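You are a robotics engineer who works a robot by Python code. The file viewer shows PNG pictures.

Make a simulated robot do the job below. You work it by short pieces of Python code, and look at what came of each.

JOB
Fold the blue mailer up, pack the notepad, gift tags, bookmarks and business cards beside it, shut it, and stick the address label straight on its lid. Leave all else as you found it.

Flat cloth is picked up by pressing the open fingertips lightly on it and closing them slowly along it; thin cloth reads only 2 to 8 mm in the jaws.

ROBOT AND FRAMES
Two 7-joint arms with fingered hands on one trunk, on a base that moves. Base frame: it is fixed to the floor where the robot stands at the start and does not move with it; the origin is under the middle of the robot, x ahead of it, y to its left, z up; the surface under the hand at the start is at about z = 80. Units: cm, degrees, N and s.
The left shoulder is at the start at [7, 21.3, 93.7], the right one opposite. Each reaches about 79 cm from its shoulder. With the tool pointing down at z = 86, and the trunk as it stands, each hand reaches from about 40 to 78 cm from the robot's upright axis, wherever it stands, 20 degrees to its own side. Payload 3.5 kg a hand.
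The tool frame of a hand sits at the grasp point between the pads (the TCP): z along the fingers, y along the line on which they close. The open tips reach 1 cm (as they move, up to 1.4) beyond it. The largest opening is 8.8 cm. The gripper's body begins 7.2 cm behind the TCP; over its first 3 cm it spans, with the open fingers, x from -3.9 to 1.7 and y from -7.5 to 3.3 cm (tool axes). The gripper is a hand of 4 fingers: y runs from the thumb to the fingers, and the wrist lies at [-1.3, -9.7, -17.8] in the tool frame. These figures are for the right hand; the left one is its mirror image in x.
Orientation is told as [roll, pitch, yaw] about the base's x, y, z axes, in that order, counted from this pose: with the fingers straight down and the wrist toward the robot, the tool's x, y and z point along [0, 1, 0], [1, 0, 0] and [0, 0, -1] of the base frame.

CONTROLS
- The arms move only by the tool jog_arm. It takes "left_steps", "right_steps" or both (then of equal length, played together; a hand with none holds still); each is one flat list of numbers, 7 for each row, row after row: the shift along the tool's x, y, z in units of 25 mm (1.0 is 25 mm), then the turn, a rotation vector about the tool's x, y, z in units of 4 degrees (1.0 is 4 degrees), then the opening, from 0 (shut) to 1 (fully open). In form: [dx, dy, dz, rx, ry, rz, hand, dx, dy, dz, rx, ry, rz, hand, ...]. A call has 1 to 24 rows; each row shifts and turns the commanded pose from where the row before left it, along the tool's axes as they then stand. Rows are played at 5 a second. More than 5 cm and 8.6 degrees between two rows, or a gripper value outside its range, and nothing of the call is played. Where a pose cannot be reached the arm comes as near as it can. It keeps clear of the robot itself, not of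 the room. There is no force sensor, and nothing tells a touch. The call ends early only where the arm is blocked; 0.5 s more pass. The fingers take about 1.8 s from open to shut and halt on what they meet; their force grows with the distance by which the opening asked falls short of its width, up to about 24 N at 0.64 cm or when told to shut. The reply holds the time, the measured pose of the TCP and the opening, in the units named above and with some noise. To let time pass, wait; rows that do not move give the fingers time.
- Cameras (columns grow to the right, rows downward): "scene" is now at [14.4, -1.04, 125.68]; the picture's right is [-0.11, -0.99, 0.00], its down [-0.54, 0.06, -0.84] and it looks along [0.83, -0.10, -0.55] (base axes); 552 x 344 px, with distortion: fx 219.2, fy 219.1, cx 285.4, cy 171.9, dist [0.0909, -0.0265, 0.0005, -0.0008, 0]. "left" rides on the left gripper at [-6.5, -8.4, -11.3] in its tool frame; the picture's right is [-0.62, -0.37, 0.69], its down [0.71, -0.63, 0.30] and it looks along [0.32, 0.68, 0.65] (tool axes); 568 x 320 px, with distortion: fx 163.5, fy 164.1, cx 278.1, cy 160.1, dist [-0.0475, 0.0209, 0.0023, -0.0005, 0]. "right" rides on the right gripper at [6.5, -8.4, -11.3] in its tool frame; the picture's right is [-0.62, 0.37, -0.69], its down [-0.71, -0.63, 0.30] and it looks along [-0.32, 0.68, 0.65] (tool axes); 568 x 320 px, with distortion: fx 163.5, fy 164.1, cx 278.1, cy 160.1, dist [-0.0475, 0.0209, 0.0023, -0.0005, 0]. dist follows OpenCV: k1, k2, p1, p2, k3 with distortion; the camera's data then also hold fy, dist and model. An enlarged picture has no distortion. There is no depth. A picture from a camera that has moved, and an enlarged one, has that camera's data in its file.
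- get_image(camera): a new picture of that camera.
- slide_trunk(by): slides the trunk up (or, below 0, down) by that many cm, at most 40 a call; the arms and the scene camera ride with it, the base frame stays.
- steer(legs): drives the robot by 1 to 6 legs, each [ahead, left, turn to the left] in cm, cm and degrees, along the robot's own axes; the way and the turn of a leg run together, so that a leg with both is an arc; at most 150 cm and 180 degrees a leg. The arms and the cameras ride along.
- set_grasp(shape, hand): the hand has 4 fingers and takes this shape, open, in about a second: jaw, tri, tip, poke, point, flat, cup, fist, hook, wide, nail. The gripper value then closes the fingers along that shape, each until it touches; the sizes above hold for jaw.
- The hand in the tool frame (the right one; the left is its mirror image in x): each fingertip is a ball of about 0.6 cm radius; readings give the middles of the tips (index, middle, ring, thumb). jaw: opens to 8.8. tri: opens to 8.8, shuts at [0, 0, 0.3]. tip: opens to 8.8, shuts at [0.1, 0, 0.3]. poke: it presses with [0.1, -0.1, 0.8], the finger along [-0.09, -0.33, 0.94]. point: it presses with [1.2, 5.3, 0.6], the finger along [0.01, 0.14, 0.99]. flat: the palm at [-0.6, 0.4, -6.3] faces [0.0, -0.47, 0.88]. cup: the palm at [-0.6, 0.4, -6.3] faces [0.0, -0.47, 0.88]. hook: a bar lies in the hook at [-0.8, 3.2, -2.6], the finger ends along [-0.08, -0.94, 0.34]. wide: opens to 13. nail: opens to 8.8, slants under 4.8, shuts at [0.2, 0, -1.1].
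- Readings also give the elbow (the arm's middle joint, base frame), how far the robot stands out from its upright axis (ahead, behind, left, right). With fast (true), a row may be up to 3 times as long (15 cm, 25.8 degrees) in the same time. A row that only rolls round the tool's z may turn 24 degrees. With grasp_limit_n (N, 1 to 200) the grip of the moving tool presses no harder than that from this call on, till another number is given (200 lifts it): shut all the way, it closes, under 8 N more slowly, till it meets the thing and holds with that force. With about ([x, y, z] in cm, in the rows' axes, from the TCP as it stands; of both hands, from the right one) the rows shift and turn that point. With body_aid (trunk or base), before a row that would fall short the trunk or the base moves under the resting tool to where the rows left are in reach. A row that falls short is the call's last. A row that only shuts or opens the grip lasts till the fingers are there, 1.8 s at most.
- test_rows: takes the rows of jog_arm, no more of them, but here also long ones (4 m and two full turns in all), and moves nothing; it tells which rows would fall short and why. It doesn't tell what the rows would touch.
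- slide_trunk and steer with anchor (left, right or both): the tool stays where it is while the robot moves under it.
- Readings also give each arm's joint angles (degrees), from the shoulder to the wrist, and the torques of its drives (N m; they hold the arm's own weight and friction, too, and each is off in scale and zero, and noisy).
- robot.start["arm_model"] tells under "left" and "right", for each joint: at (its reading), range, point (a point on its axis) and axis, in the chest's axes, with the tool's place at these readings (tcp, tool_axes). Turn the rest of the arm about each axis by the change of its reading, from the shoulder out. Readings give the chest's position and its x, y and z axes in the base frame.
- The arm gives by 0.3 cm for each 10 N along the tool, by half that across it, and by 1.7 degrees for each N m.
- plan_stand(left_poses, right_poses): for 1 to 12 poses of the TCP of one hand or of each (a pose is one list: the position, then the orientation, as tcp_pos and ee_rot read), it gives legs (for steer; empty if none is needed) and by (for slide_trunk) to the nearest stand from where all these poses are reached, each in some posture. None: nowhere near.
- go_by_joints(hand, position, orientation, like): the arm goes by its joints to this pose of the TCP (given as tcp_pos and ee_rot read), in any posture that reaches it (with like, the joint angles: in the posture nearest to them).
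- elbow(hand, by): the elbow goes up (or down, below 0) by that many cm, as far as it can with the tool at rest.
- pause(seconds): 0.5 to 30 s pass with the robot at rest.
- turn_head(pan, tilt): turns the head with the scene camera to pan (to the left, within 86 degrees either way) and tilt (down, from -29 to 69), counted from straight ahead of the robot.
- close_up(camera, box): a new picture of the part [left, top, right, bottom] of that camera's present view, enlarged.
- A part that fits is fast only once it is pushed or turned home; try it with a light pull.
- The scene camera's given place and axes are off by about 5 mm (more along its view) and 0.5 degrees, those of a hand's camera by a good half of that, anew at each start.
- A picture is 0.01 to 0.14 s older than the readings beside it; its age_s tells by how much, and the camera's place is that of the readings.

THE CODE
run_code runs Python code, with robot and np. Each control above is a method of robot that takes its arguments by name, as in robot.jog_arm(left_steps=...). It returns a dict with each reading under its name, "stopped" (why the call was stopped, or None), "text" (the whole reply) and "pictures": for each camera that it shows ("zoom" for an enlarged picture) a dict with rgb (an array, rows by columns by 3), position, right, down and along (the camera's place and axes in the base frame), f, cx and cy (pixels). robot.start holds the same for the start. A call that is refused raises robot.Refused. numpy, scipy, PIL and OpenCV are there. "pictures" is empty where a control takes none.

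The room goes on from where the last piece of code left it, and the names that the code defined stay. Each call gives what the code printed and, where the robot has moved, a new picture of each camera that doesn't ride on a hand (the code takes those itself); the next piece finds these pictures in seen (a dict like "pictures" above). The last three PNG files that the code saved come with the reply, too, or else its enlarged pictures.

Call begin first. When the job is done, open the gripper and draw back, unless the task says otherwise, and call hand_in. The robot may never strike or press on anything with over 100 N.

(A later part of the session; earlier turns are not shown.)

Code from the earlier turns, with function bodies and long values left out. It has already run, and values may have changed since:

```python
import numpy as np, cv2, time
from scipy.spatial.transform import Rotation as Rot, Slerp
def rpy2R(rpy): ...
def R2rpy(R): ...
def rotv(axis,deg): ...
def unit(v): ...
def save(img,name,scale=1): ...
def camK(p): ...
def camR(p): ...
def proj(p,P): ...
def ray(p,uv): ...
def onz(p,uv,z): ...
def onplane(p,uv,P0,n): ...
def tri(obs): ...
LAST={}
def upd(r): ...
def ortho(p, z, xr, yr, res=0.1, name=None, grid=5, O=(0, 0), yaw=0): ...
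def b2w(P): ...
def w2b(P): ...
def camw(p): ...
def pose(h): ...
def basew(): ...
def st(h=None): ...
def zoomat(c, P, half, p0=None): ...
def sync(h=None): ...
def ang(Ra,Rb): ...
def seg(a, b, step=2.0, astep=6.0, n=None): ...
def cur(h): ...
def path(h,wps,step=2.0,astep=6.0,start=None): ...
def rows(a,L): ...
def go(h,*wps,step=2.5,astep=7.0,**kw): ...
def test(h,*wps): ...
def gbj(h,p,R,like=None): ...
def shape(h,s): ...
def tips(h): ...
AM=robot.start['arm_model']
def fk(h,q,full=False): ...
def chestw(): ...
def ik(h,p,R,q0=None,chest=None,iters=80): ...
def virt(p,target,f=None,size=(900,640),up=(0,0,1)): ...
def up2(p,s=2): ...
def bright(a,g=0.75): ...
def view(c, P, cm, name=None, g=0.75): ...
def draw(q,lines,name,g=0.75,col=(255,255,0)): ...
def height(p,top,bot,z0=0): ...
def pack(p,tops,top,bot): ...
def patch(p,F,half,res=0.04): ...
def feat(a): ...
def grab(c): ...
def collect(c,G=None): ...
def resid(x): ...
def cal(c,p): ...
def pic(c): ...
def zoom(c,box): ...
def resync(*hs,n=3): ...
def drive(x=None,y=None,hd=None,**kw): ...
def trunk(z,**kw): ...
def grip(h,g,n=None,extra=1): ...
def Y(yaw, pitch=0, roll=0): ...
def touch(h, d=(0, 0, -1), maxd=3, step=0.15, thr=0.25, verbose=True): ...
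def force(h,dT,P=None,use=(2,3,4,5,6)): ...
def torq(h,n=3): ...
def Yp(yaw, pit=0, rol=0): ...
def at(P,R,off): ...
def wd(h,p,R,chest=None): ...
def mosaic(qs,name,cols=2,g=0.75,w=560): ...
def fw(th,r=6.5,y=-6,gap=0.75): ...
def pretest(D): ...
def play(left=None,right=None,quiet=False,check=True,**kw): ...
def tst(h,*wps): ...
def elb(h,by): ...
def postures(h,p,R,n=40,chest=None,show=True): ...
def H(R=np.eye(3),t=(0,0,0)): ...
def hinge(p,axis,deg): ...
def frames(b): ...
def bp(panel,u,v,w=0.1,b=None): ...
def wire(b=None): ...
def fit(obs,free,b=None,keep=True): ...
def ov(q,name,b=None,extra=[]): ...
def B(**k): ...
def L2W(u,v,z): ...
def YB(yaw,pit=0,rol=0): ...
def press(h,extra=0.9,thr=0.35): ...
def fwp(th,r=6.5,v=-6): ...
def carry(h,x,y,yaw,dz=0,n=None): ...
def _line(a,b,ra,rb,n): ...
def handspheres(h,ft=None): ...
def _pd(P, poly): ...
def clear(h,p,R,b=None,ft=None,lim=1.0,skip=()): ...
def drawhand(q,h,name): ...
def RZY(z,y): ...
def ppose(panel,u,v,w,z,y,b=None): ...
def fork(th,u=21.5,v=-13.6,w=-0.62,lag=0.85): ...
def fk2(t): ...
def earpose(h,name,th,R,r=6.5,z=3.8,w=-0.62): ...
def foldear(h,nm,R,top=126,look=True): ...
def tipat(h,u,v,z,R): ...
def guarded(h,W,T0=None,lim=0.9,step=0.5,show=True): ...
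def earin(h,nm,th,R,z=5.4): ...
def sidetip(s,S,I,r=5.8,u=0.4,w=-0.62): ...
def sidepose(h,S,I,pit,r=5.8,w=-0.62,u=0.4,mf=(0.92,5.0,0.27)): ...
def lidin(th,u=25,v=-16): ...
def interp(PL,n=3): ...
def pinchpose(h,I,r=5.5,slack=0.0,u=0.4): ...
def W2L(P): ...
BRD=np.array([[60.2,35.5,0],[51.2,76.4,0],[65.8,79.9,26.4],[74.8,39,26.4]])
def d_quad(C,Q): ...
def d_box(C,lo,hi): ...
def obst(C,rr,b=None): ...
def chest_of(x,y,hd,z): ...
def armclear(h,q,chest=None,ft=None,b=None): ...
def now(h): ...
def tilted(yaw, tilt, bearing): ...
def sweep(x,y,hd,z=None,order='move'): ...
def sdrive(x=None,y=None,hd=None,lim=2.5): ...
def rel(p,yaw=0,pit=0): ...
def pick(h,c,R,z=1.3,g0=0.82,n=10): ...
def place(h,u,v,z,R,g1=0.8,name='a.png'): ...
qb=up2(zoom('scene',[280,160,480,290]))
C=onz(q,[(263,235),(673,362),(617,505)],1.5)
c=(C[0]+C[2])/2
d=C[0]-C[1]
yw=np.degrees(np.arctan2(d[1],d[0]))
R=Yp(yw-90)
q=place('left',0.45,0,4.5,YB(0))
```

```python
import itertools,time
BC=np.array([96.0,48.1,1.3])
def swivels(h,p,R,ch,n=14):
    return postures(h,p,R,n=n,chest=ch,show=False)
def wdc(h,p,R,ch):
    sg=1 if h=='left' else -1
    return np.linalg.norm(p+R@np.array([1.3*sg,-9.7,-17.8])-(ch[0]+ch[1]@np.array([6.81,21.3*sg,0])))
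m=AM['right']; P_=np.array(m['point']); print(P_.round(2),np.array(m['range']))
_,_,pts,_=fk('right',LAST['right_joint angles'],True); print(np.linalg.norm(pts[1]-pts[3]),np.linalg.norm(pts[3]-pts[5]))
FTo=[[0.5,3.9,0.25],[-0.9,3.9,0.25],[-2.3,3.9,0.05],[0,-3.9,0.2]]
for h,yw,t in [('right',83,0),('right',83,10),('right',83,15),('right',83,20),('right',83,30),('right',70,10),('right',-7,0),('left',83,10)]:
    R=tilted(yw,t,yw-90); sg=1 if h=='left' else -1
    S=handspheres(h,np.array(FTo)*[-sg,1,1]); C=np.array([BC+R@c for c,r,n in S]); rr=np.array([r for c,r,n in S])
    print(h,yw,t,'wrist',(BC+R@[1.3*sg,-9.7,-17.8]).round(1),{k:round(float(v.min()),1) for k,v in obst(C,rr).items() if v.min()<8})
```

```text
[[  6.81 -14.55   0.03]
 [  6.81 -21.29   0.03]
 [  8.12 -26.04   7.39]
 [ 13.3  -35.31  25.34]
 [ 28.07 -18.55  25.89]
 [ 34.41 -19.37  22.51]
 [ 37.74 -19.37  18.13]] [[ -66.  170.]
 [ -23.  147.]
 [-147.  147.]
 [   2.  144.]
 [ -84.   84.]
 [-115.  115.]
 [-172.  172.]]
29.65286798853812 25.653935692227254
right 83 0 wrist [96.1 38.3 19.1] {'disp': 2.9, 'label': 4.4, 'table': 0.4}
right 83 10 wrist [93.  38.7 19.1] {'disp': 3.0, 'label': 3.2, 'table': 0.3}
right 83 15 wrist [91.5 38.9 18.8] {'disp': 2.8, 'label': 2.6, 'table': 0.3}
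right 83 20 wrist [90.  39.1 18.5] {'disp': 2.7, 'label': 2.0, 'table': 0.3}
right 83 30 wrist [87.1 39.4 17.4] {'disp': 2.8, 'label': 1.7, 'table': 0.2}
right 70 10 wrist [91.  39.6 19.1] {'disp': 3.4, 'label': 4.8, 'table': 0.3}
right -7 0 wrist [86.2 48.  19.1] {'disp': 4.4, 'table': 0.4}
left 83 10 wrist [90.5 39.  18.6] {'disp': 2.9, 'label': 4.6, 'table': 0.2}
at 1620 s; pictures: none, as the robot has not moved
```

```python
from scipy.optimize import minimize
def armS(h,q,ch):
    c,Cm=ch; p,R,pts,axs=fk(h,q,True); pts=pts@Cm.T+c; p=Cm@p+c; R=Cm@R
    S=_line(pts[1],pts[3],6,5.5,10)+_line(pts[3],pts[5],5.5,4.5,16)+_line(pts[5],pts[6],4.5,4.3,2)
    return p,R,np.array([s[0] for s in S]),np.array([s[1] for s in S]),pts
def boxd(C):
    return np.minimum(d_box(C,(58,-22.2,8),(59.5,15,21)),d_box(C,(58,-15,0),(59.9,8,31.2)))
def opt(h,yw,t,x0,xmax=16,tries=4):
    Rt=tilted(yw,t,yw-90 if yw>0 else 0); rg=np.array(AM[h]['range']); best=None
    def f(x):
        ch=chest_of(*x[7:11]); p,R,C,rr,pts=armS(h,x[:7],ch)
        return np.r_[p-BC,Rot.from_matrix(Rt.T@R).as_rotvec()*20]
    def g(x):
        ch=chest_of(*x[7:11]); p,R,C,rr,pts=armS(h,x[:7],ch)
        return np.r_[d_quad(C,BRD)-rr,boxd(C)-rr,C[:,2]-rr]-x[11]
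    bs=[(a+12,b-12) for a,b in rg]+[(0,xmax),(-20,80),(-100,100),(22,47),(-10,12)]; bs[3]=(25,130)
    for k in range(tries):
        b0=np.array(x0,float)+np.random.randn(4)*[0,4,5,3]*(k>0); ch=chest_of(*b0)
        q0=np.array([90,20,np.random.uniform(-60,100),45,0,-40,-100 if yw>0 else 0.]) 
        q,e,_=ik(h,BC,Rt,q0,ch)
        s=minimize(lambda x:-x[11],np.r_[q,b0,0],method='SLSQP',bounds=bs,constraints=[dict(type='eq',fun=f),dict(type='ineq',fun=g)],options=dict(maxiter=80))
        if np.abs(f(s.x)).max()<0.05 and g(s.x).min()>-0.05 and (best is None or s.x[11]>best[11]): best=s.x
    if best is None: print(h,yw,t,'none'); return
    ch=chest_of(*best[7:11]); pts=armS(h,best[:7],ch)[4]
    print(h,yw,t,'clr %.1f'%best[11],'J',best[:7].round(0),'base',best[7:11].round(1),'sh',pts[1].round(0),'elb',pts[3].round(0),'wr',pts[5].round(0)); return best
t0=time.time(); SOL={}
for h,yw,t,x0 in [('right',83,10,(16,28,65,28)),('right',83,15,(16,28,65,28)),('right',83,20,(16,28,65,28)),('right',83,28,(16,28,65,28)),('right',73,10,(16,28,65,28)),('right',-7,0,(16,28,55,36)),('left',83,10,(16,15,-60,30))]:
    SOL[h,yw,t]=opt(h,yw,t,x0,tries=3)
print(time.time()-t0)
```

```text
right 83 10 clr 3.1 J [110.  59.  14.  31.  -1. -48. -74.] base [16.  18.7 72.3 22. ] sh [38. 19. 22.] elb [67. 26. 25.] wr [93. 39. 19.]
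right 83 15 clr 3.6 J [ 122.   68.   29.   45.   29.  -33. -106.] base [16.  21.7 72.3 22. ] sh [38. 22. 22.] elb [68. 25. 26.] wr [91. 39. 19.]
right 83 20 clr 4.2 J [ 104.   82.   72.   53.   47.  -14. -131.] base [16.  25.9 72.3 23.9] sh [38. 26. 24.] elb [68. 23. 25.] wr [90. 39. 18.]
right 83 28 clr 4.2 J [  83.   81.   81.   59.   30.   -4. -126.] base [16.  22.7 72.3 29.2] sh [38. 23. 29.] elb [68. 21. 28.] wr [88. 39. 18.]
right 73 10 clr 3.1 J [123.  69.  29.  45.  33. -31. -98.] base [16.  22.7 72.3 22. ] sh [38. 23. 22.] elb [68. 25. 27.] wr [91. 39. 19.]
right -7 0 clr 1.0 J [105.  70. -33.  63. -10.   5.  16.] base [16.  54.  72.2 41.4] sh [38. 54. 41.] elb [68. 54. 41.] wr [86. 48. 19.]
left 83 10 clr 2.7 J [ -15.   73.  -92.   25.  -44.   70. -153.] base [ 16.   16.4 -72.3  22. ] sh [38. 16. 22.] elb [66. 27. 16.] wr [91. 39. 19.]
30.074531316757202
at 1620 s; pictures: none, as the robot has not moved
```

```python
sol=opt('right',83,12,(16,20,72,22),tries=3)
trunk(47)
go('left',(pose('left')[0]+[-2,14,0],None,0.5))
sdrive(x=3,y=20)
sdrive(hd=72)
upd(robot.turn_head(pan=-60,tilt=38))
st()
for s in ('tri','tip','jaw'):
    shape('right',s)
    for g in (0.8,0.6): grip('right',g,extra=3); print(s,g,LAST['right_fingertips'])
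```

```text
right 83 12 clr 3.3 J [117.  62.  19.  39.  14. -42. -90.] base [16.  19.9 72.3 22. ] sh [38. 20. 22.] elb [67. 26. 26.] wr [92. 39. 19.]
left at [45.1  12.5  28.94] err [-0.16  0.17 -0.14] aerr 0.0 w 4.35 J [142.5, 66.1, 45.1, 138.8, 64.8, 18.7, -22.4] T [-2.05, -0.41, 0.46, 0.05]
sweep {}
base [ 3.93 19.87 -0.9 ] None
sweep {'right:box': 2.0}
Traceback (most recent call last):
  File "code139", line 5, in <module>
    sdrive(hd=72)
    ~~~~~~^^^^^^^
  File "code106", line 18, in sdrive
    if m and min(m.values())<lim: raise RuntimeError('too close')
                                  ^^^^^^^^^^^^^^^^^^^^^^^^^^^^^^^
RuntimeError: too close
at 1629 s; pictures: scene
```

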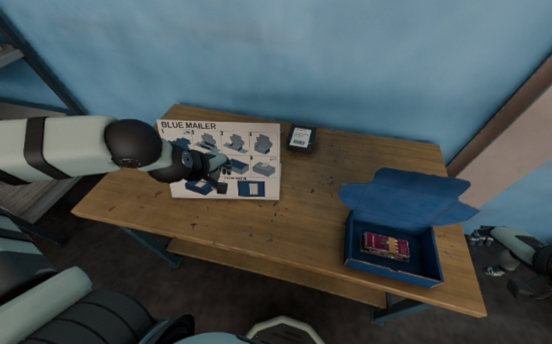

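```python
p,R,g=cur('right')
go('right',(p+[1,-4,8],None,None))
sdrive(hd=72)
upd(robot.turn_head(pan=-60,tilt=38))
st()
for s in ('tri','tip','jaw'):
    shape('right',s)
    for g in (0.8,0.6): grip('right',g,extra=3); print(s,g,LAST['right_fingertips'])
```

```text
right at [ 42.97 -16.95  36.26] err [-0.01  0.04 -0.2 ] aerr 0.1 w 4.32 J [89.4, 89.3, 124.0, 126.9, 84.2, -2.1, -60.5] T [-2.32, -0.49, 0.05, 0.03]
sweep {'right:box': 4.6}
base [ 3.47 20.14 71.6 ] None
left [-8.95 68.4  28.88] [ 0.  -0.2 73.2] jaw w 4.35 J [141.5, 66.1, 44.6, 138.9, 64.1, 19.9, -22.7] elb [-36.  52.  57.]
right [50.76 46.52 36.47] [-0.3 -0.1 81.3] jaw w 4.32 J [89.5, 89.2, 124.0, 126.8, 84.3, -2.1, -60.6] elb [55. 13. 49.]
t 1638.8 base [ 3.47 20.14 71.5 ] chest [ 3.8 20.4 47.6] stopped None
right w 7.01
tri 0.8 [[0.68, 4.1, 0.5], [-0.74, 3.75, 0.33], [-2.1, -0.56, -4.8], [-0.01, -3.52, 0.28]]
right w 5.27
tri 0.6 [[0.78, 3.22, 0.22], [-0.76, 3.27, 0.28], [-2.08, -0.63, -4.55], [-0.02, -3.12, 0.33]]
right w 7.28
tip 0.8 [[-0.03, 4.11, 0.44], [-0.63, -0.27, -3.95], [-2.08, -0.63, -4.55], [-0.05, -4.22, 0.27]]
right w 5.56
tip 0.6 [[0.02, 3.16, 0.38], [-0.63, -0.27, -3.95], [-2.05, -0.64, -4.69], [-0.08, -3.27, 0.29]]
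right w 6.96
jaw 0.8 [[0.61, 4.08, 0.4], [-0.85, 4.07, 0.28], [-2.29, 4.26, 0.08], [-0.02, -4.29, 0.38]]
right w 5.29
jaw 0.6 [[0.45, 3.23, 0.26], [-0.96, 3.25, 0.32], [-2.27, 3.33, -0.01], [0.02, -3.36, 0.3]]
at 1652 s; pictures: scene
```

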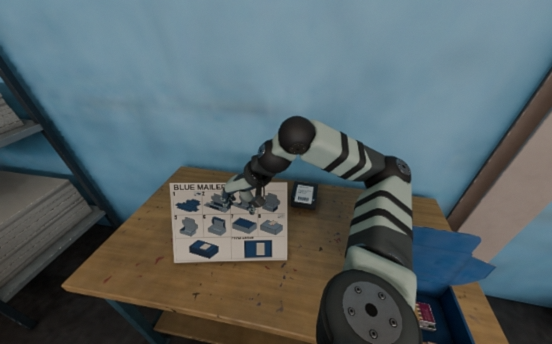

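```python
shape('right','tri'); grip('right',0.85,extra=2)
sdrive(x=15.8,y=19.9)
Rt=tilted(83,12,-7)
print(tst('right',((80,47,37),tilted(83,6,-7)),((95,48,35),Rt),((96,48,27),Rt)))
go('right',((80,47,37),tilted(83,6,-7),None),((95,48,35),Rt,None))
now('right'); st('right')
q=view('right',(96,48,1),22,'a.png')
```

```text
right w 7.55
sweep {}
base [16.2 19.7 71.7] None
(True, 'every row is in reach (of 18)')
right at [95.12 47.9  35.06] err [ 0.12 -0.1   0.06] aerr 0.2 w 7.6 J [115.7, 54.7, 47.3, 17.1, 57.6, -43.9, -126.3] T [-2.79, -0.53, -0.18, 0.1]
right arm/hand clearance {} {}
right [95.12 47.9  35.06] [-11.8  -0.1  83. ] tri w 7.6 J [115.7, 54.7, 47.3, 17.1, 57.6, -43.9, -126.3] elb [66. 30. 54.]
t 1661.7 base [16.18 19.69 71.7 ] chest [16.4 20.1 47.2] stopped None
at 1662 s; pictures: scene, a.png
```

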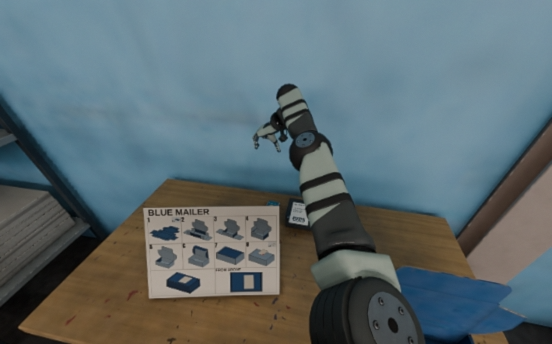

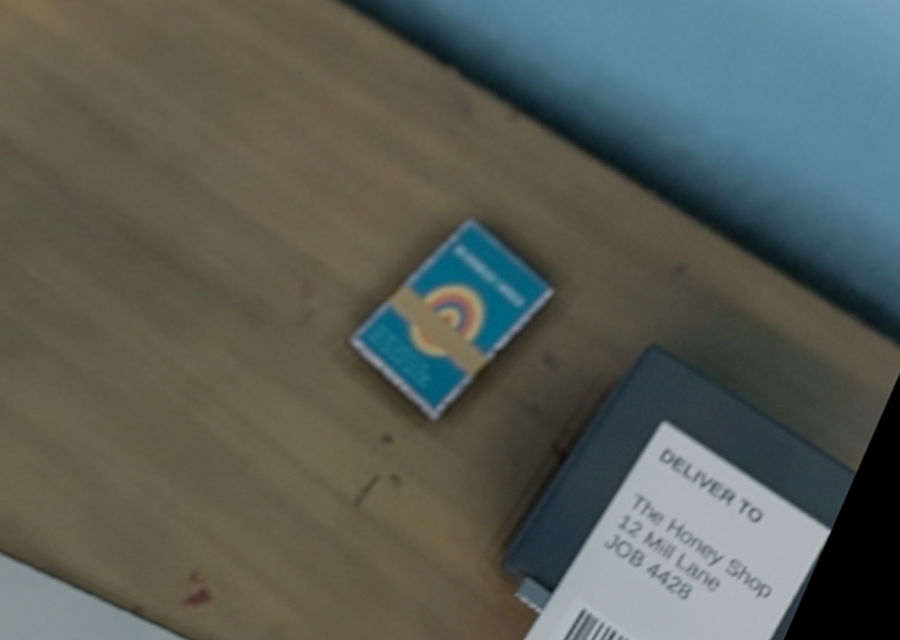

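```python
C=onz(q,[(469,218),(555,290),(435,417),(351,341)],1.35); c=C.mean(0); d=C[0]+C[1]-C[2]-C[3]; yw=np.degrees(np.arctan2(d[1],d[0])); print(c,yw,np.linalg.norm(C-np.roll(C,1,0),axis=1))
go('right',((96,48.1,25.3),Rt,None))
st('right')
def downcheck(dzs=(12,18,21,24)):
    c0,Cm=chestw()
    for dz in dzs:
        p,R,Cc,rr,pts=armS('right',LAST['right_joint angles'],(c0-[0,0,dz],Cm))
        print(dz,'tcp z %.1f'%p[2],'board %.1f'%(d_quad(Cc,BRD)-rr).min(),'box %.1f'%(boxd(Cc)-rr).min(),'elb',pts[3].round(1))
downcheck()
```

```text
[96.22 47.97  1.35] -6.857285682900762 [8.57 5.65 8.59 5.5 ]
right at [95.91 48.09 25.28] err [-0.09 -0.01 -0.02] aerr 0.2 w 7.6 J [97.8, 59.6, 64.7, 20.1, 48.0, -36.8, -126.0] T [-2.48, -0.53, -0.18, 0.06]
right [95.91 48.09 25.28] [-11.8   0.   82.9] tri w 7.6 J [97.8, 59.6, 64.7, 20.1, 48.0, -36.8, -126.0] elb [67. 28. 49.]
t 1663.7 base [16.18 19.69 71.7 ] chest [16.5 20.2 47.5] stopped None
12 tcp z 13.6 board 5.1 box 12.1 elb [67.1 28.7 36.6]
18 tcp z 7.6 board 1.7 box 8.1 elb [67.1 28.7 30.6]
21 tcp z 4.6 board 1.4 box 6.4 elb [67.1 28.7 27.6]
24 tcp z 1.6 board 1.5 box 5.2 elb [67.1 28.7 24.6]
at 1664 s; pictures: scene
```

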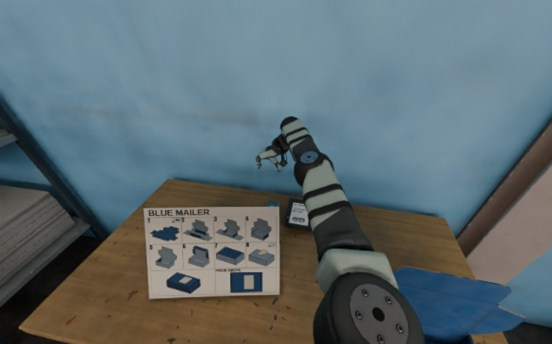

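```python
elb('right',3); downcheck()
```

```text
right [95.91 47.96 25.43] [-11.8  -0.1  83. ] tri w 7.6 J [116.7, 63.5, 24.9, 41.0, 19.8, -39.5, -94.9] elb [67. 25. 51.]
t 1665.2 base [16.18 19.69 71.7 ] chest [16.4 20.1 47. ] stopped None
12 tcp z 13.6 board 7.2 box 10.5 elb [67.7 24.9 39.1]
18 tcp z 7.6 board 4.0 box 7.5 elb [67.7 24.9 33.1]
21 tcp z 4.6 board 3.5 box 5.3 elb [67.7 24.9 30.1]
24 tcp z 1.6 board 3.8 box 3.6 elb [67.7 24.9 27.1]
at 1665 s; pictures: scene
```

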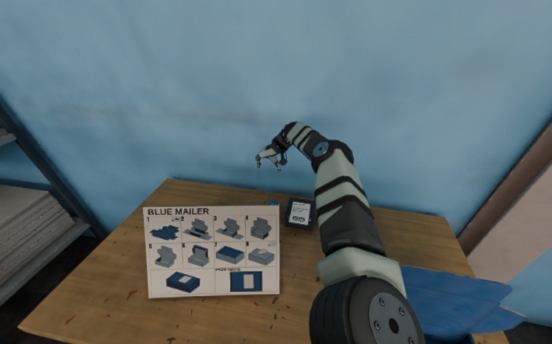

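```python
trunk(33); now('right'); downcheck((0,6,10))
upd(robot.turn_head(pan=-62,tilt=35))
q1=pic('scene')
trunk(28); now('right'); downcheck((0,3,5)); st('right')
q2=view('scene',(72,30,20),30,'b.png')
q=view('right',(96,48,1),10,'a.png')
```

```text
right arm/hand clearance {'board': 5.9, 'box': 11.2} {'disp': 4.7}
0 tcp z 11.5 board 5.8 box 9.9 elb [67.7 25.  37.1]
6 tcp z 5.5 board 3.5 box 6.1 elb [67.7 25.  31.1]
10 tcp z 1.5 board 3.7 box 3.7 elb [67.7 25.  27.1]
right arm/hand clearance {'board': 3.7, 'disp': 11.9, 'label': 12.0, 'box': 6.9} {'disp': 3.1, 'table': 5.2}
0 tcp z 6.2 board 3.6 box 6.6 elb [67.5 24.9 31.8]
3 tcp z 3.2 board 3.5 box 4.6 elb [67.5 24.9 28.8]
5 tcp z 1.2 board 3.8 box 3.6 elb [67.5 24.9 26.8]
right [95.79 48.06  6.23] [-11.8   0.   83. ] tri w 7.6 J [116.6, 63.5, 24.8, 41.1, 19.6, -39.4, -94.8] elb [68. 25. 32.]
t 1672.7 base [16.18 19.69 71.7 ] chest [16.3 20.1 27.8] stopped None
at 1673 s; pictures: scene, b.png, a.png
```

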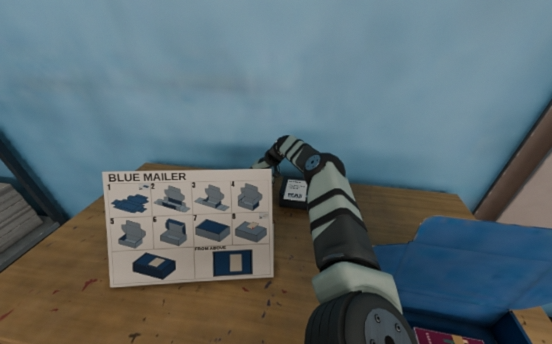

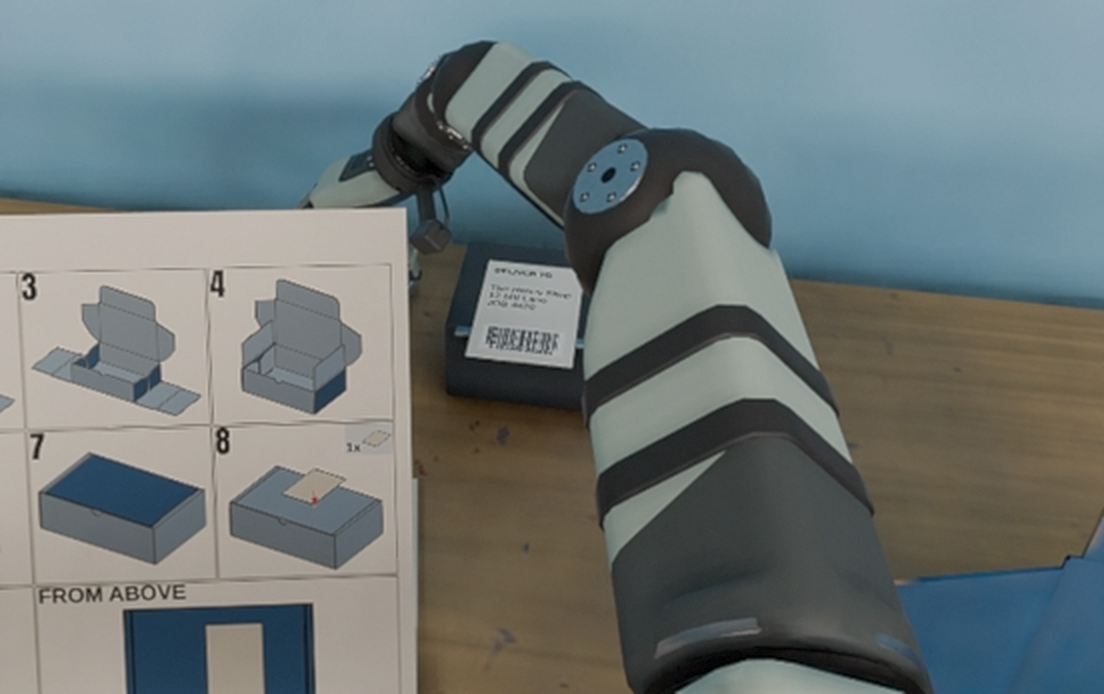

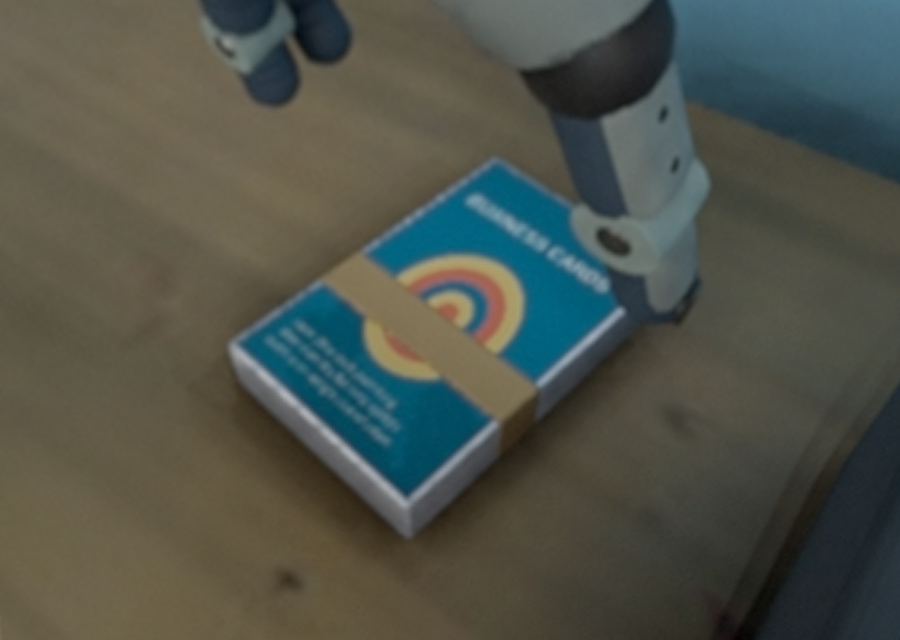

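```python
hh=height(q,(409,503),(409,538)); hh2=height(q,(229,345),(240,382)); print(hh,hh2)
C=onz(q,[(496,157),(409,503),(229,345)],hh); c=(C[0]+C[1])/2; d=C[0]-C[2]; yw=np.degrees(np.arctan2(d[1],d[0])); print(C,c,yw)
trunk(24.8); now('right'); downcheck((0,2)); st('right'); print(tips('right').round(2))
q=view('right',(96,48,1),10,None); T=tips('right')
draw(q,[[t] for t in T]+[[np.r_[t[:2],0]] for t in T],'a.png')
```

```text
1.4695434647284191 1.3558319104210845
[[100.65  50.04   1.47]
 [ 91.78  45.76   1.47]
 [ 92.36  51.08   1.47]] [96.21 47.9   1.47] -7.113528608854952
right arm/hand clearance {'board': 3.5, 'disp': 8.9, 'label': 9.1, 'box': 5.0} {'disp': 2.8, 'label': 4.7, 'table': 2.2}
0 tcp z 3.3 board 3.6 box 4.7 elb [67.6 24.9 29. ]
2 tcp z 1.3 board 3.8 box 3.6 elb [67.6 24.9 27. ]
right [95.94 48.02  3.11] [-11.8   0.   83. ] tri w 7.6 J [116.4, 63.5, 24.6, 41.2, 19.1, -39.3, -94.4] elb [67. 25. 29.]
t 1675.3 base [16.18 19.69 71.7 ] chest [16.3 20.1 25. ] stopped None
[[95.82 52.38  2.69]
 [97.16 52.25  2.92]
 [96.99 47.43  8.1 ]
 [95.42 43.67  2.76]]
at 1675 s; pictures: scene, a.png
```

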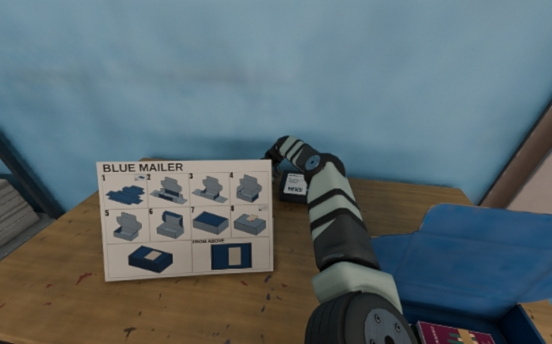

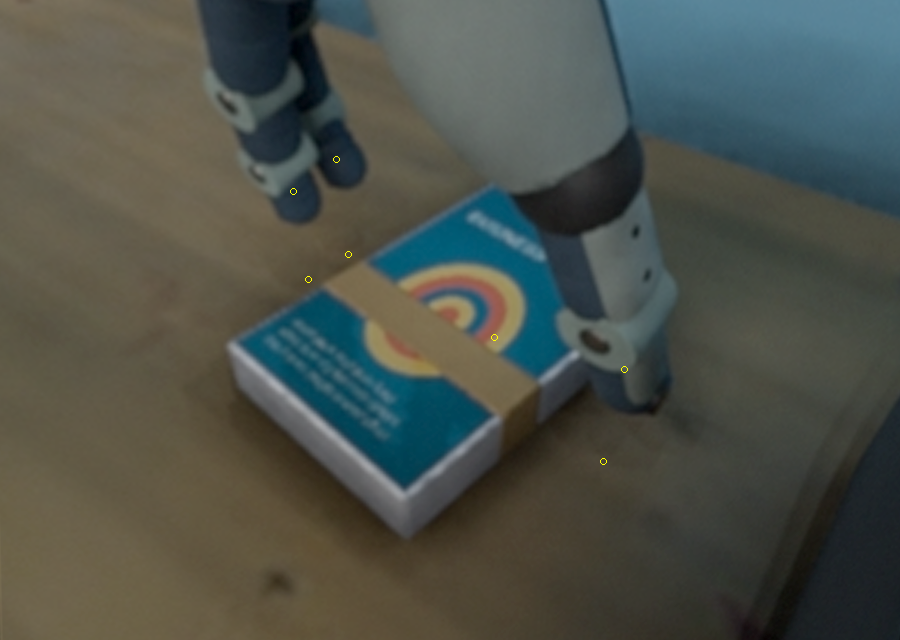

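```python
go('right',((96.1,47.92,2.2),Rt,0.8),step=0.5); downcheck((0,1))
go('right',((96.1,47.92,1.38),Rt,0.8),step=0.4); downcheck((0,))
T=tips('right'); print(T.round(2))
assert 0.8<T[0,2]<1.15 and T[1,2]<1.35
p=cur('right')[0]
play(right=[(p,Rt,g) for g in (0.76,0.72,0.68,0.64,0.6,0.57,0.54,0.5)],grasp_limit_n=8)
print(LAST['right_fingertips'])
q=view('right',(96,48,1),10,'a.png')
```

```text
right at [95.94 47.91  2.21] err [-0.16 -0.01  0.01] aerr 0.4 w 7.07 J [114.2, 63.8, 25.4, 40.7, 17.2, -38.8, -93.9] T [-4.7, -0.53, 0.05, 0.02]
0 tcp z 2.4 board 3.7 box 4.5 elb [67.7 25.  28.4]
1 tcp z 1.4 board 3.8 box 3.9 elb [67.7 25.  27.4]
right at [95.97 47.98  1.31] err [-0.13  0.06 -0.07] aerr 0.2 w 7.06 J [112.6, 64.0, 26.1, 40.9, 16.0, -38.3, -93.3] T [-4.72, -0.5, 0.05, 0.02]
0 tcp z 1.5 board 3.8 box 4.4 elb [67.8 25.  28. ]
[[95.9  52.04  0.74]
 [97.21 51.91  1.04]
 [96.99 47.24  6.3 ]
 [95.5  43.79  1.15]]
Traceback (most recent call last):
  File "code146", line 4, in <module>
    assert 0.8<T[0,2]<1.15 and T[1,2]<1.35
           ^^^^^^^^^^^^^^^^^^^^^^^^^^^^^^^
AssertionError
at 1677 s; pictures: scene
```

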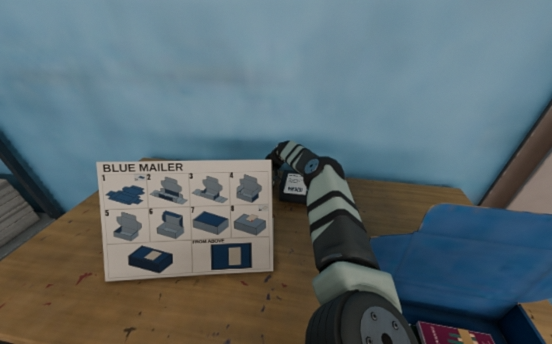

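```python
def mtips(h,n=5):
    A=[];P=[]
    for k in range(n): upd(robot.pause(seconds=0.5)); A.append(tips(h)); P.append(pose(h)[0])
    return np.mean(A,0),np.mean(P,0)
T,P=mtips('right'); print(T.round(2),P.round(2))
dz=0.95-T[0,2]
if abs(dz)>0.05:
    go('right',(cur('right')[0]+[0.05,0,dz],Rt,None)); T,P=mtips('right'); print(T.round(2),P.round(2))
q=view('right',(96,48,1),8,'a.png')
```

```text
[[95.96 52.03  0.73]
 [97.27 51.9   1.04]
 [97.05 47.22  6.29]
 [95.56 43.78  1.14]] [96.03 47.96  1.3 ]
right at [96.03 47.86  1.45] err [-0.12 -0.06 -0.15] aerr 0.2 w 7.06 J [112.8, 63.9, 25.9, 40.5, 16.0, -38.7, -93.3] T [-4.67, -0.49, 0.09, 0.01]
[[95.97 51.91  0.89]
 [97.28 51.78  1.19]
 [97.06 47.1   6.45]
 [95.57 43.66  1.3 ]] [96.04 47.84  1.46]
at 1683 s; pictures: scene, a.png
```

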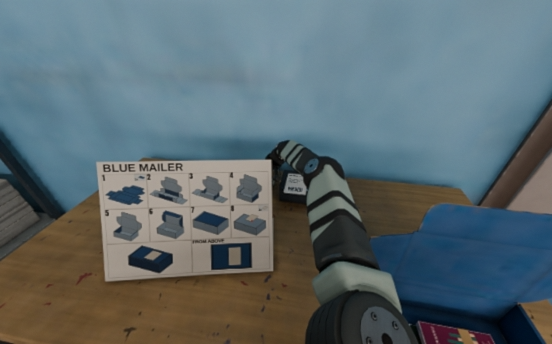

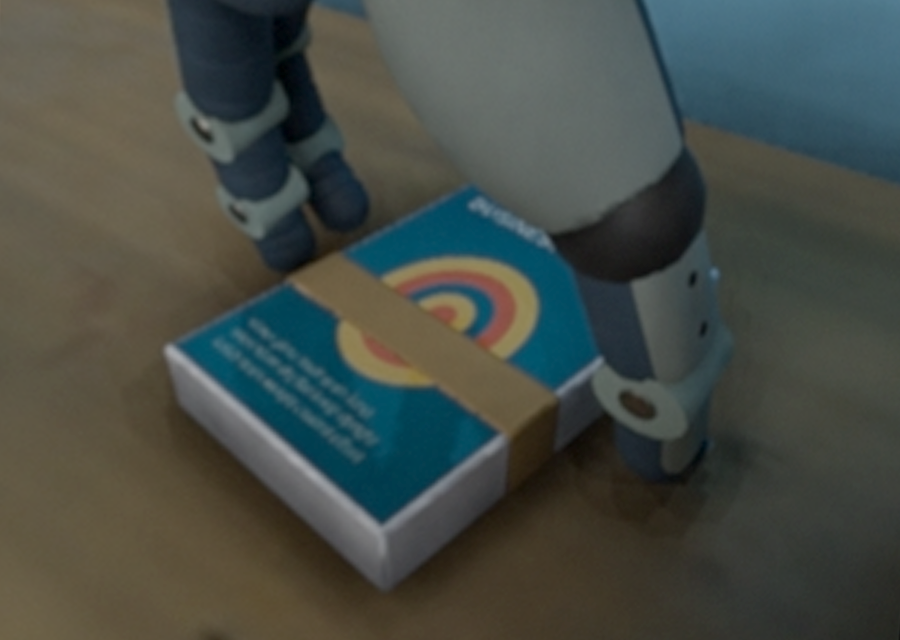

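```python
R2=Rt@rotv([1,0,0],-1.5)
print((R2@[0,-3.3,0])[2])
p=cur('right')[0]+[0,0.05,-0.08]
play(right=[(p,R2,g) for g in (0.8,0.76,0.72,0.70,0.70)],grasp_limit_n=8)
T,P=mtips('right',3); print(T.round(2),P.round(2))
if 0.75<T[0,2] and T[3,2]<1.25 and T[1,2]<1.35:
    play(right=[(p,R2,g) for g in (0.66,0.63,0.6,0.57,0.54,0.5,0.45)])
    T,P=mtips('right',2); print(T.round(2),LAST['right_fingertips'])
q=view('right',(96,48,1),8,'a.png')
```

```text
-0.08449623330020066
right at [96.1  47.89  1.54] err [-0.05 -0.08  0.02] aerr 0.3 w 6.4 J [112.7, 65.0, 26.7, 41.1, 14.6, -38.5, -93.7] T [-4.84, -0.55, 0.02, 0.09]
[[95.92 51.65  1.07]
 [97.23 51.48  1.53]
 [97.11 47.02  6.51]
 [95.69 44.26  1.13]] [96.1  47.89  1.54]
at 1686 s; pictures: scene, a.png
```

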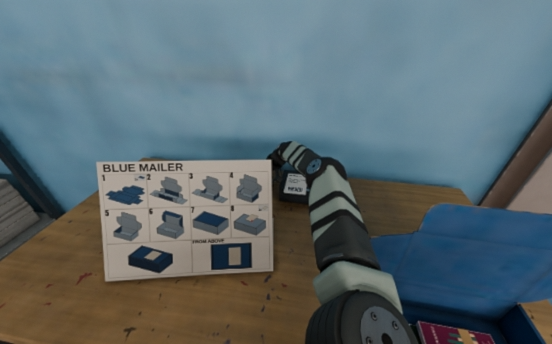

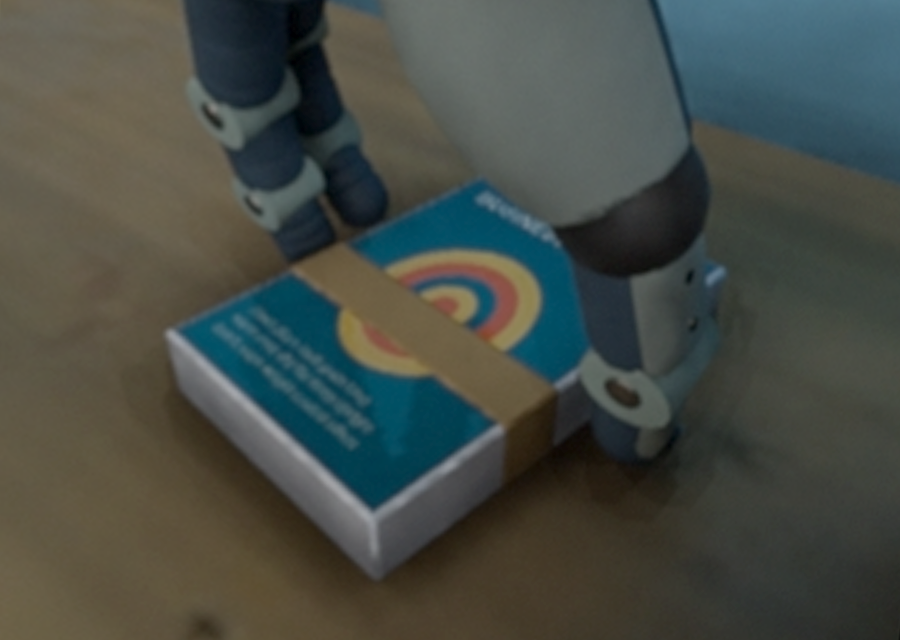

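```python
p=cur('right')[0]+[0,0.03,-0.26]
play(right=[(p,R2,0.70)]*2)
T,P=mtips('right',2); print(T.round(2),P.round(2))
if 0.72<T[0,2] and T[3,2]<1.25 and T[1,2]<1.4:
    play(right=[(p,R2,g) for g in (0.66,0.63,0.6,0.57,0.54,0.5,0.45)])
    T,P=mtips('right',2); print(T.round(2),LAST['right_fingertips'])
q=view('right',(96,48,1),8,'a.png')
```

```text
right at [96.11 48.04  1.12] err [-0.04  0.04 -0.14] aerr 0.3 w 6.41 J [112.0, 65.1, 27.0, 41.2, 14.1, -38.2, -93.4] T [-4.93, -0.6, 0.09, 0.1]
[[95.94 51.79  0.66]
 [97.24 51.61  1.12]
 [97.13 47.15  6.09]
 [95.71 44.39  0.72]] [96.12 48.02  1.13]
at 1688 s; pictures: scene, a.png
```

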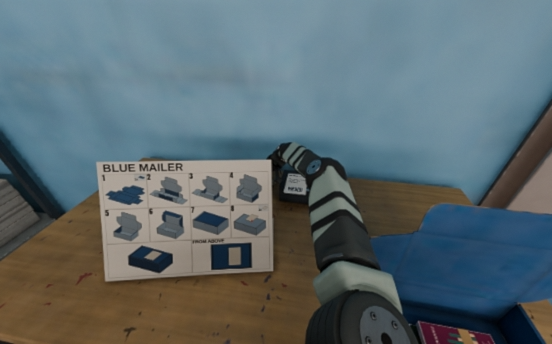

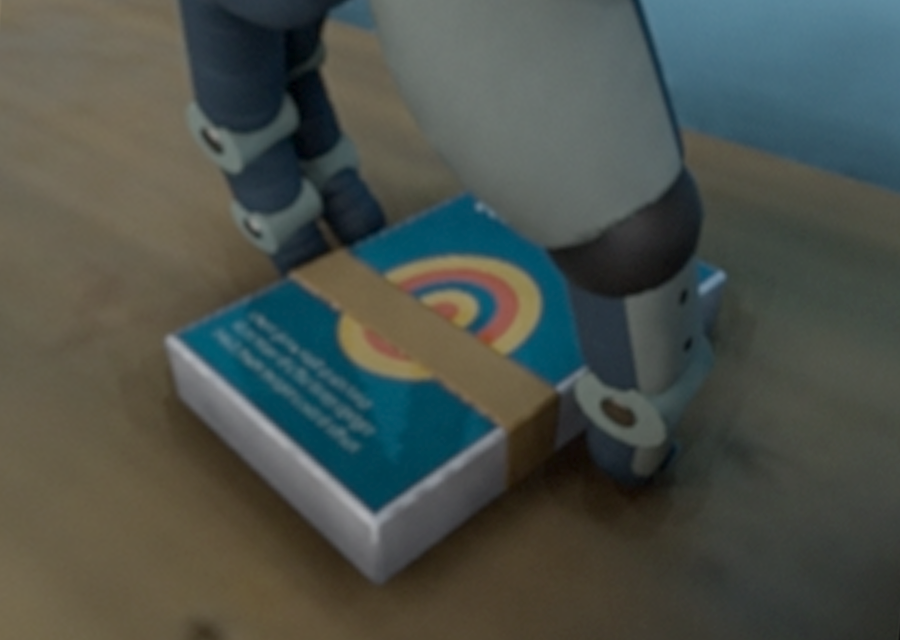

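```python
for k in range(5):
    T,P=mtips('right',2); print(T[[0,1,3],2].round(2),P.round(2))
    if 0.76<T[0,2]<0.96: break
    p=cur('right')[0]+[0,0,0.7*(0.86-T[0,2])]
    play(right=[(p,R2,0.70)]*2,quiet=True)
if 0.76<T[0,2]<0.96:
    play(right=[(p,R2,g) for g in (0.66,0.63,0.6,0.57,0.54,0.5,0.45)])
    T,P=mtips('right',2); print(T.round(2),LAST['right_fingertips'])
q=view('right',(96,48,1),8,'a.png')
```

```text
[0.66 1.12 0.72] [96.12 48.02  1.13]
[0.87 1.33 0.93] [96.16 48.    1.34]
right at [96.16 48.01  1.32] err [ 0.01  0.01 -0.07] aerr 0.3 w 5.14 J [112.3, 65.1, 26.8, 41.3, 14.3, -38.2, -93.5] T [-4.95, -0.59, 0.04, 0.08]
[[95.9  51.19  0.86]
 [97.26 51.05  1.26]
 [97.05 47.33  7.15]
 [95.87 44.69  0.96]] [[0.72, 3.13, 0.41], [-0.7, 3.16, 0.31], [-2.17, -0.4, -5.5], [-0.03, -3.32, 0.29]]
at 1694 s; pictures: scene, a.png
```

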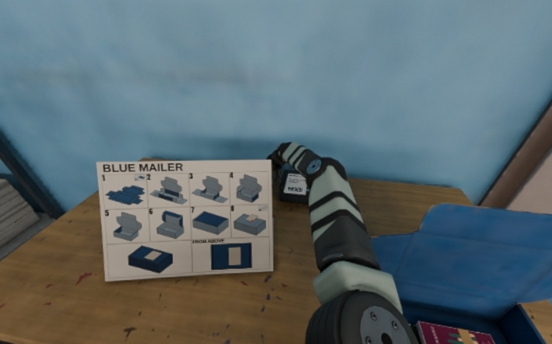

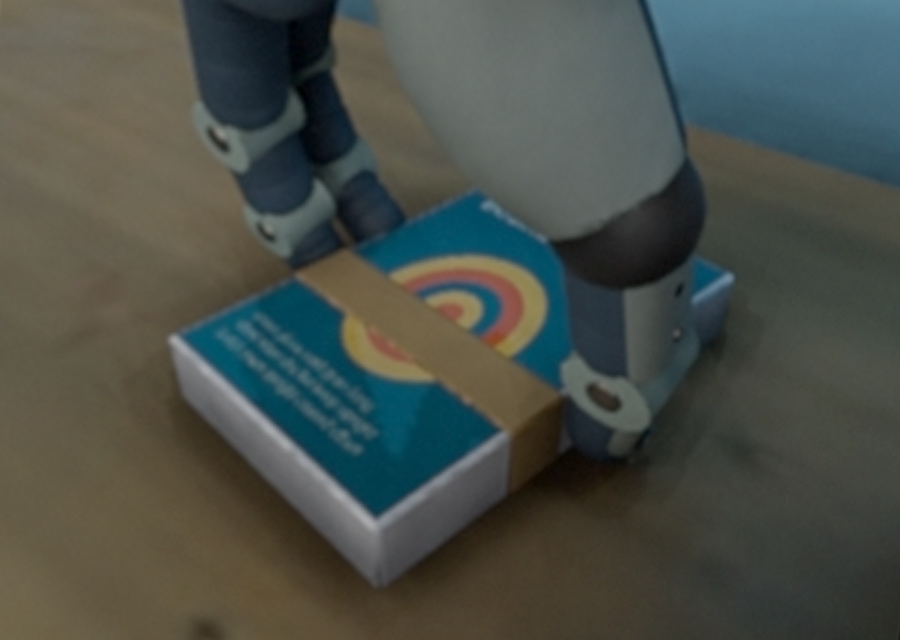

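```python
grip('right',0.3,n=10,extra=2)
go('right',(p+[0,0,2.0],None,None),step=0.5); downcheck((0,-2,-5))
upd(robot.pause(seconds=1.5)); print(LAST['right_grip_width'],LAST['right_fingertips'])
q=view('right',pose('right')[0],8,'a.png')
```

```text
right w 4.99
right at [95.93 47.99  3.43] err [-0.22 -0.01  0.04] aerr 0.3 w 4.99 J [117.9, 64.9, 24.1, 42.6, 17.6, -38.6, -94.9] T [-4.79, -0.58, 0.04, 0.05]
0 tcp z 3.5 board 4.2 box 4.4 elb [67.8 24.2 29. ]
-2 tcp z 5.5 board 4.2 box 5.7 elb [67.8 24.2 31. ]
-5 tcp z 8.5 board 4.9 box 8.0 elb [67.8 24.2 34. ]
4.99 [[0.72, 2.94, 0.32], [-0.69, 2.99, 0.32], [-2.13, -0.28, -5.45], [-0.03, -3.32, 0.29]]
at 1698 s; pictures: scene, a.png
```

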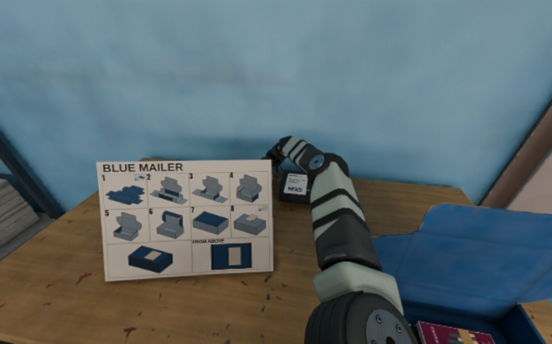

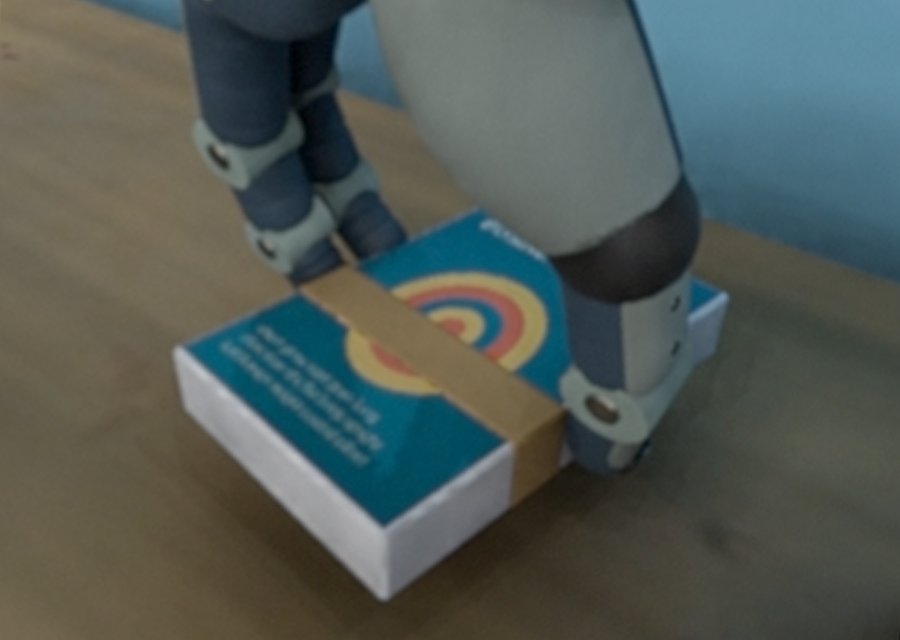

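```python
trunk(33); print(LAST['right_grip_width']); trunk(46.5); print(LAST['right_grip_width'],pose('right')[0])
Rc=lambda yw: rotv([0,0,1],yw-83)@R2
W=[((90,34,24),Rc(75),None),((82,26,23),Rc(65),None),((66,24,21),Rc(50),None)]
print(tst('right',*W))
for w in W:
    go('right',w,step=1.8,astep=5); now('right')
q=view('right',pose('right')[0],8,'a.png'); st('right')
```

```text
5.06
5.0 [95.99 47.92 25.07]
(False, 'right hand would fall short: row 18, 19 (row 18: joint 4 at its end (1 is at the shoulder); short by 1.0 cm and 1.0 degrees; the last pose is in reach with the trunk moved by -25.0 cm; with body_aid the robot looks for a place from which the rows are in reach) (of 19)')
right at [90.   33.98 24.14] err [ 0.   -0.02  0.14] aerr 0.3 w 4.94 J [148.7, 107.5, 59.9, 74.7, 73.6, 8.5, -132.1] T [1.98, -0.63, -0.26, 0.1]
right arm/hand clearance {'box': 5.2} {}
right at [81.98 26.05 23.29] err [-0.02  0.05  0.29] aerr 0.3 w 4.97 J [118.2, 127.5, 83.7, 107.7, 70.3, 11.4, -112.5] T [0.97, -0.74, -0.09, 0.05]
right arm/hand clearance {'box': 2.2} {}
Traceback (most recent call last):
  File "code152", line 6, in <module>
    go('right',w,step=1.8,astep=5); now('right')
    ~~^^^^^^^^^^^^^^^^^^^^^^^^^^^^
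RuntimeError: NOT MOVED: right hand would fall short: row 9, 10 (row 9: joint 4 at its end (1 is at the shoulder); short by 1.5 cm and 1.0 degrees; the last pose is in reach with the trunk moved by -25.0 cm; with body_aid the robot looks for a place from which the rows are in reach) (of 10)
at 1709 s; pictures: scene
```

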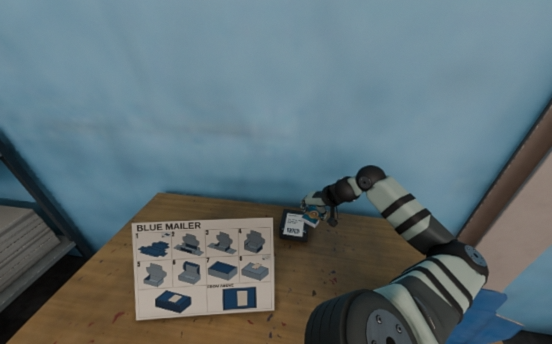

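```python
st('right')
go('right',(cur('right')[0]+[0,0,3],None,None),step=1.5); now('right')
elb('right',6); now('right')
print(sweep(-14,19.7,71.7))
```

```text
right [81.98 26.05 23.29] [-12.   -1.2  65.3] tri w 4.97 J [118.2, 127.5, 83.7, 107.7, 70.3, 11.4, -112.5] elb [58. -1. 39.]
t 1709.3 base [16.18 19.69 71.7 ] chest [16.3 20.  46.5] stopped None
right at [81.99 26.15 26.09] err [-0.01  0.15  0.09] aerr 0.2 w 4.97 J [109.6, 125.0, 92.5, 108.9, 71.2, 7.3, -107.5] T [0.15, -0.75, 0.03, 0.01]
right arm/hand clearance {'box': 4.8} {}
right [82.02 26.13 26.04] [-11.9  -1.2  65.4] tri w 4.97 J [85.9, 126.4, 97.6, 111.0, 53.5, 1.0, -101.9] elb [58. -3. 48.]
t 1711.4 base [16.18 19.69 71.7 ] chest [16.3 19.9 46.4] stopped None
right arm/hand clearance {'box': 10.7} {}
{'right:box': 9.7}
at 1711 s; pictures: scene
```

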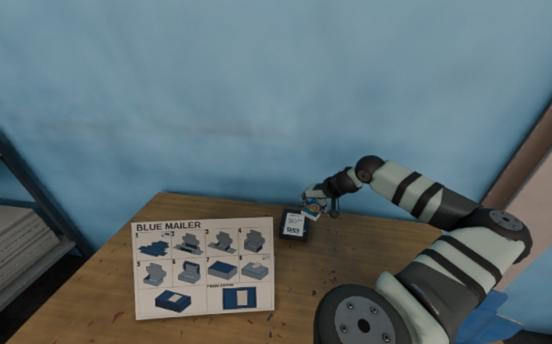

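```python
sdrive(x=-10,y=19.7)
go('right',((50,24,22),Rc(45),None),step=1.8,astep=5); now('right')
drive(hd=35,anchor='right'); now('right'); now('left')
go('right',((47,20,20),Rc(15),None),step=1.8,astep=5)
drive(x=0,y=14,hd=5,anchor='right'); now('right'); now('left')
resync('right')
upd(robot.turn_head(pan=-15,tilt=52))
st()
q=view('right',pose('right')[0],8,'a.png')
q2=view('scene',(52,-3.6,12),28,None); ov(q2,'b.png')
```

```text
sweep {'right:box': 9.8}
base [-10.44  20.05  71.6 ] None
right at [50.01 23.93 22.1 ] err [ 0.01 -0.07  0.1 ] aerr 0.2 w 4.89 J [87.3, 133.4, 88.5, 130.4, 52.6, 24.2, -78.1] T [-0.65, -0.52, 0.06, 0.0]
right arm/hand clearance {} {}
base [-9.82 19.55 35.3 ] None
right arm/hand clearance {} {}
left arm/hand clearance {} {}
right at [47.   20.41 20.16] err [-0.    0.41  0.16] aerr 0.2 w 4.94 J [102.4, 55.6, 69.2, 120.1, 84.1, 38.7, -8.1] T [-1.04, 0.16, 0.26, 0.0]
base [-0.35 14.58  4.8 ] None
right arm/hand clearance {} {}
left arm/hand clearance {} {}
left [39.16 45.49 28.24] [-0.1 -0.1  6.5] jaw w 4.35 J [142.9, 65.8, 44.9, 139.2, 64.9, 18.6, -21.9] elb [13. 63. 56.]
right [47.02 20.22 20.12] [-12.   -1.3  14.9] tri w 5.06 J [111.0, -5.3, 62.0, 103.0, 71.8, 23.1, 4.7] elb [36.  1. 56.]
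t 1737.2 base [-0.35 14.58  4.8 ] chest [ 0.2 14.8 46.5] stopped None
at 1737 s; pictures: scene, a.png, b.png
```

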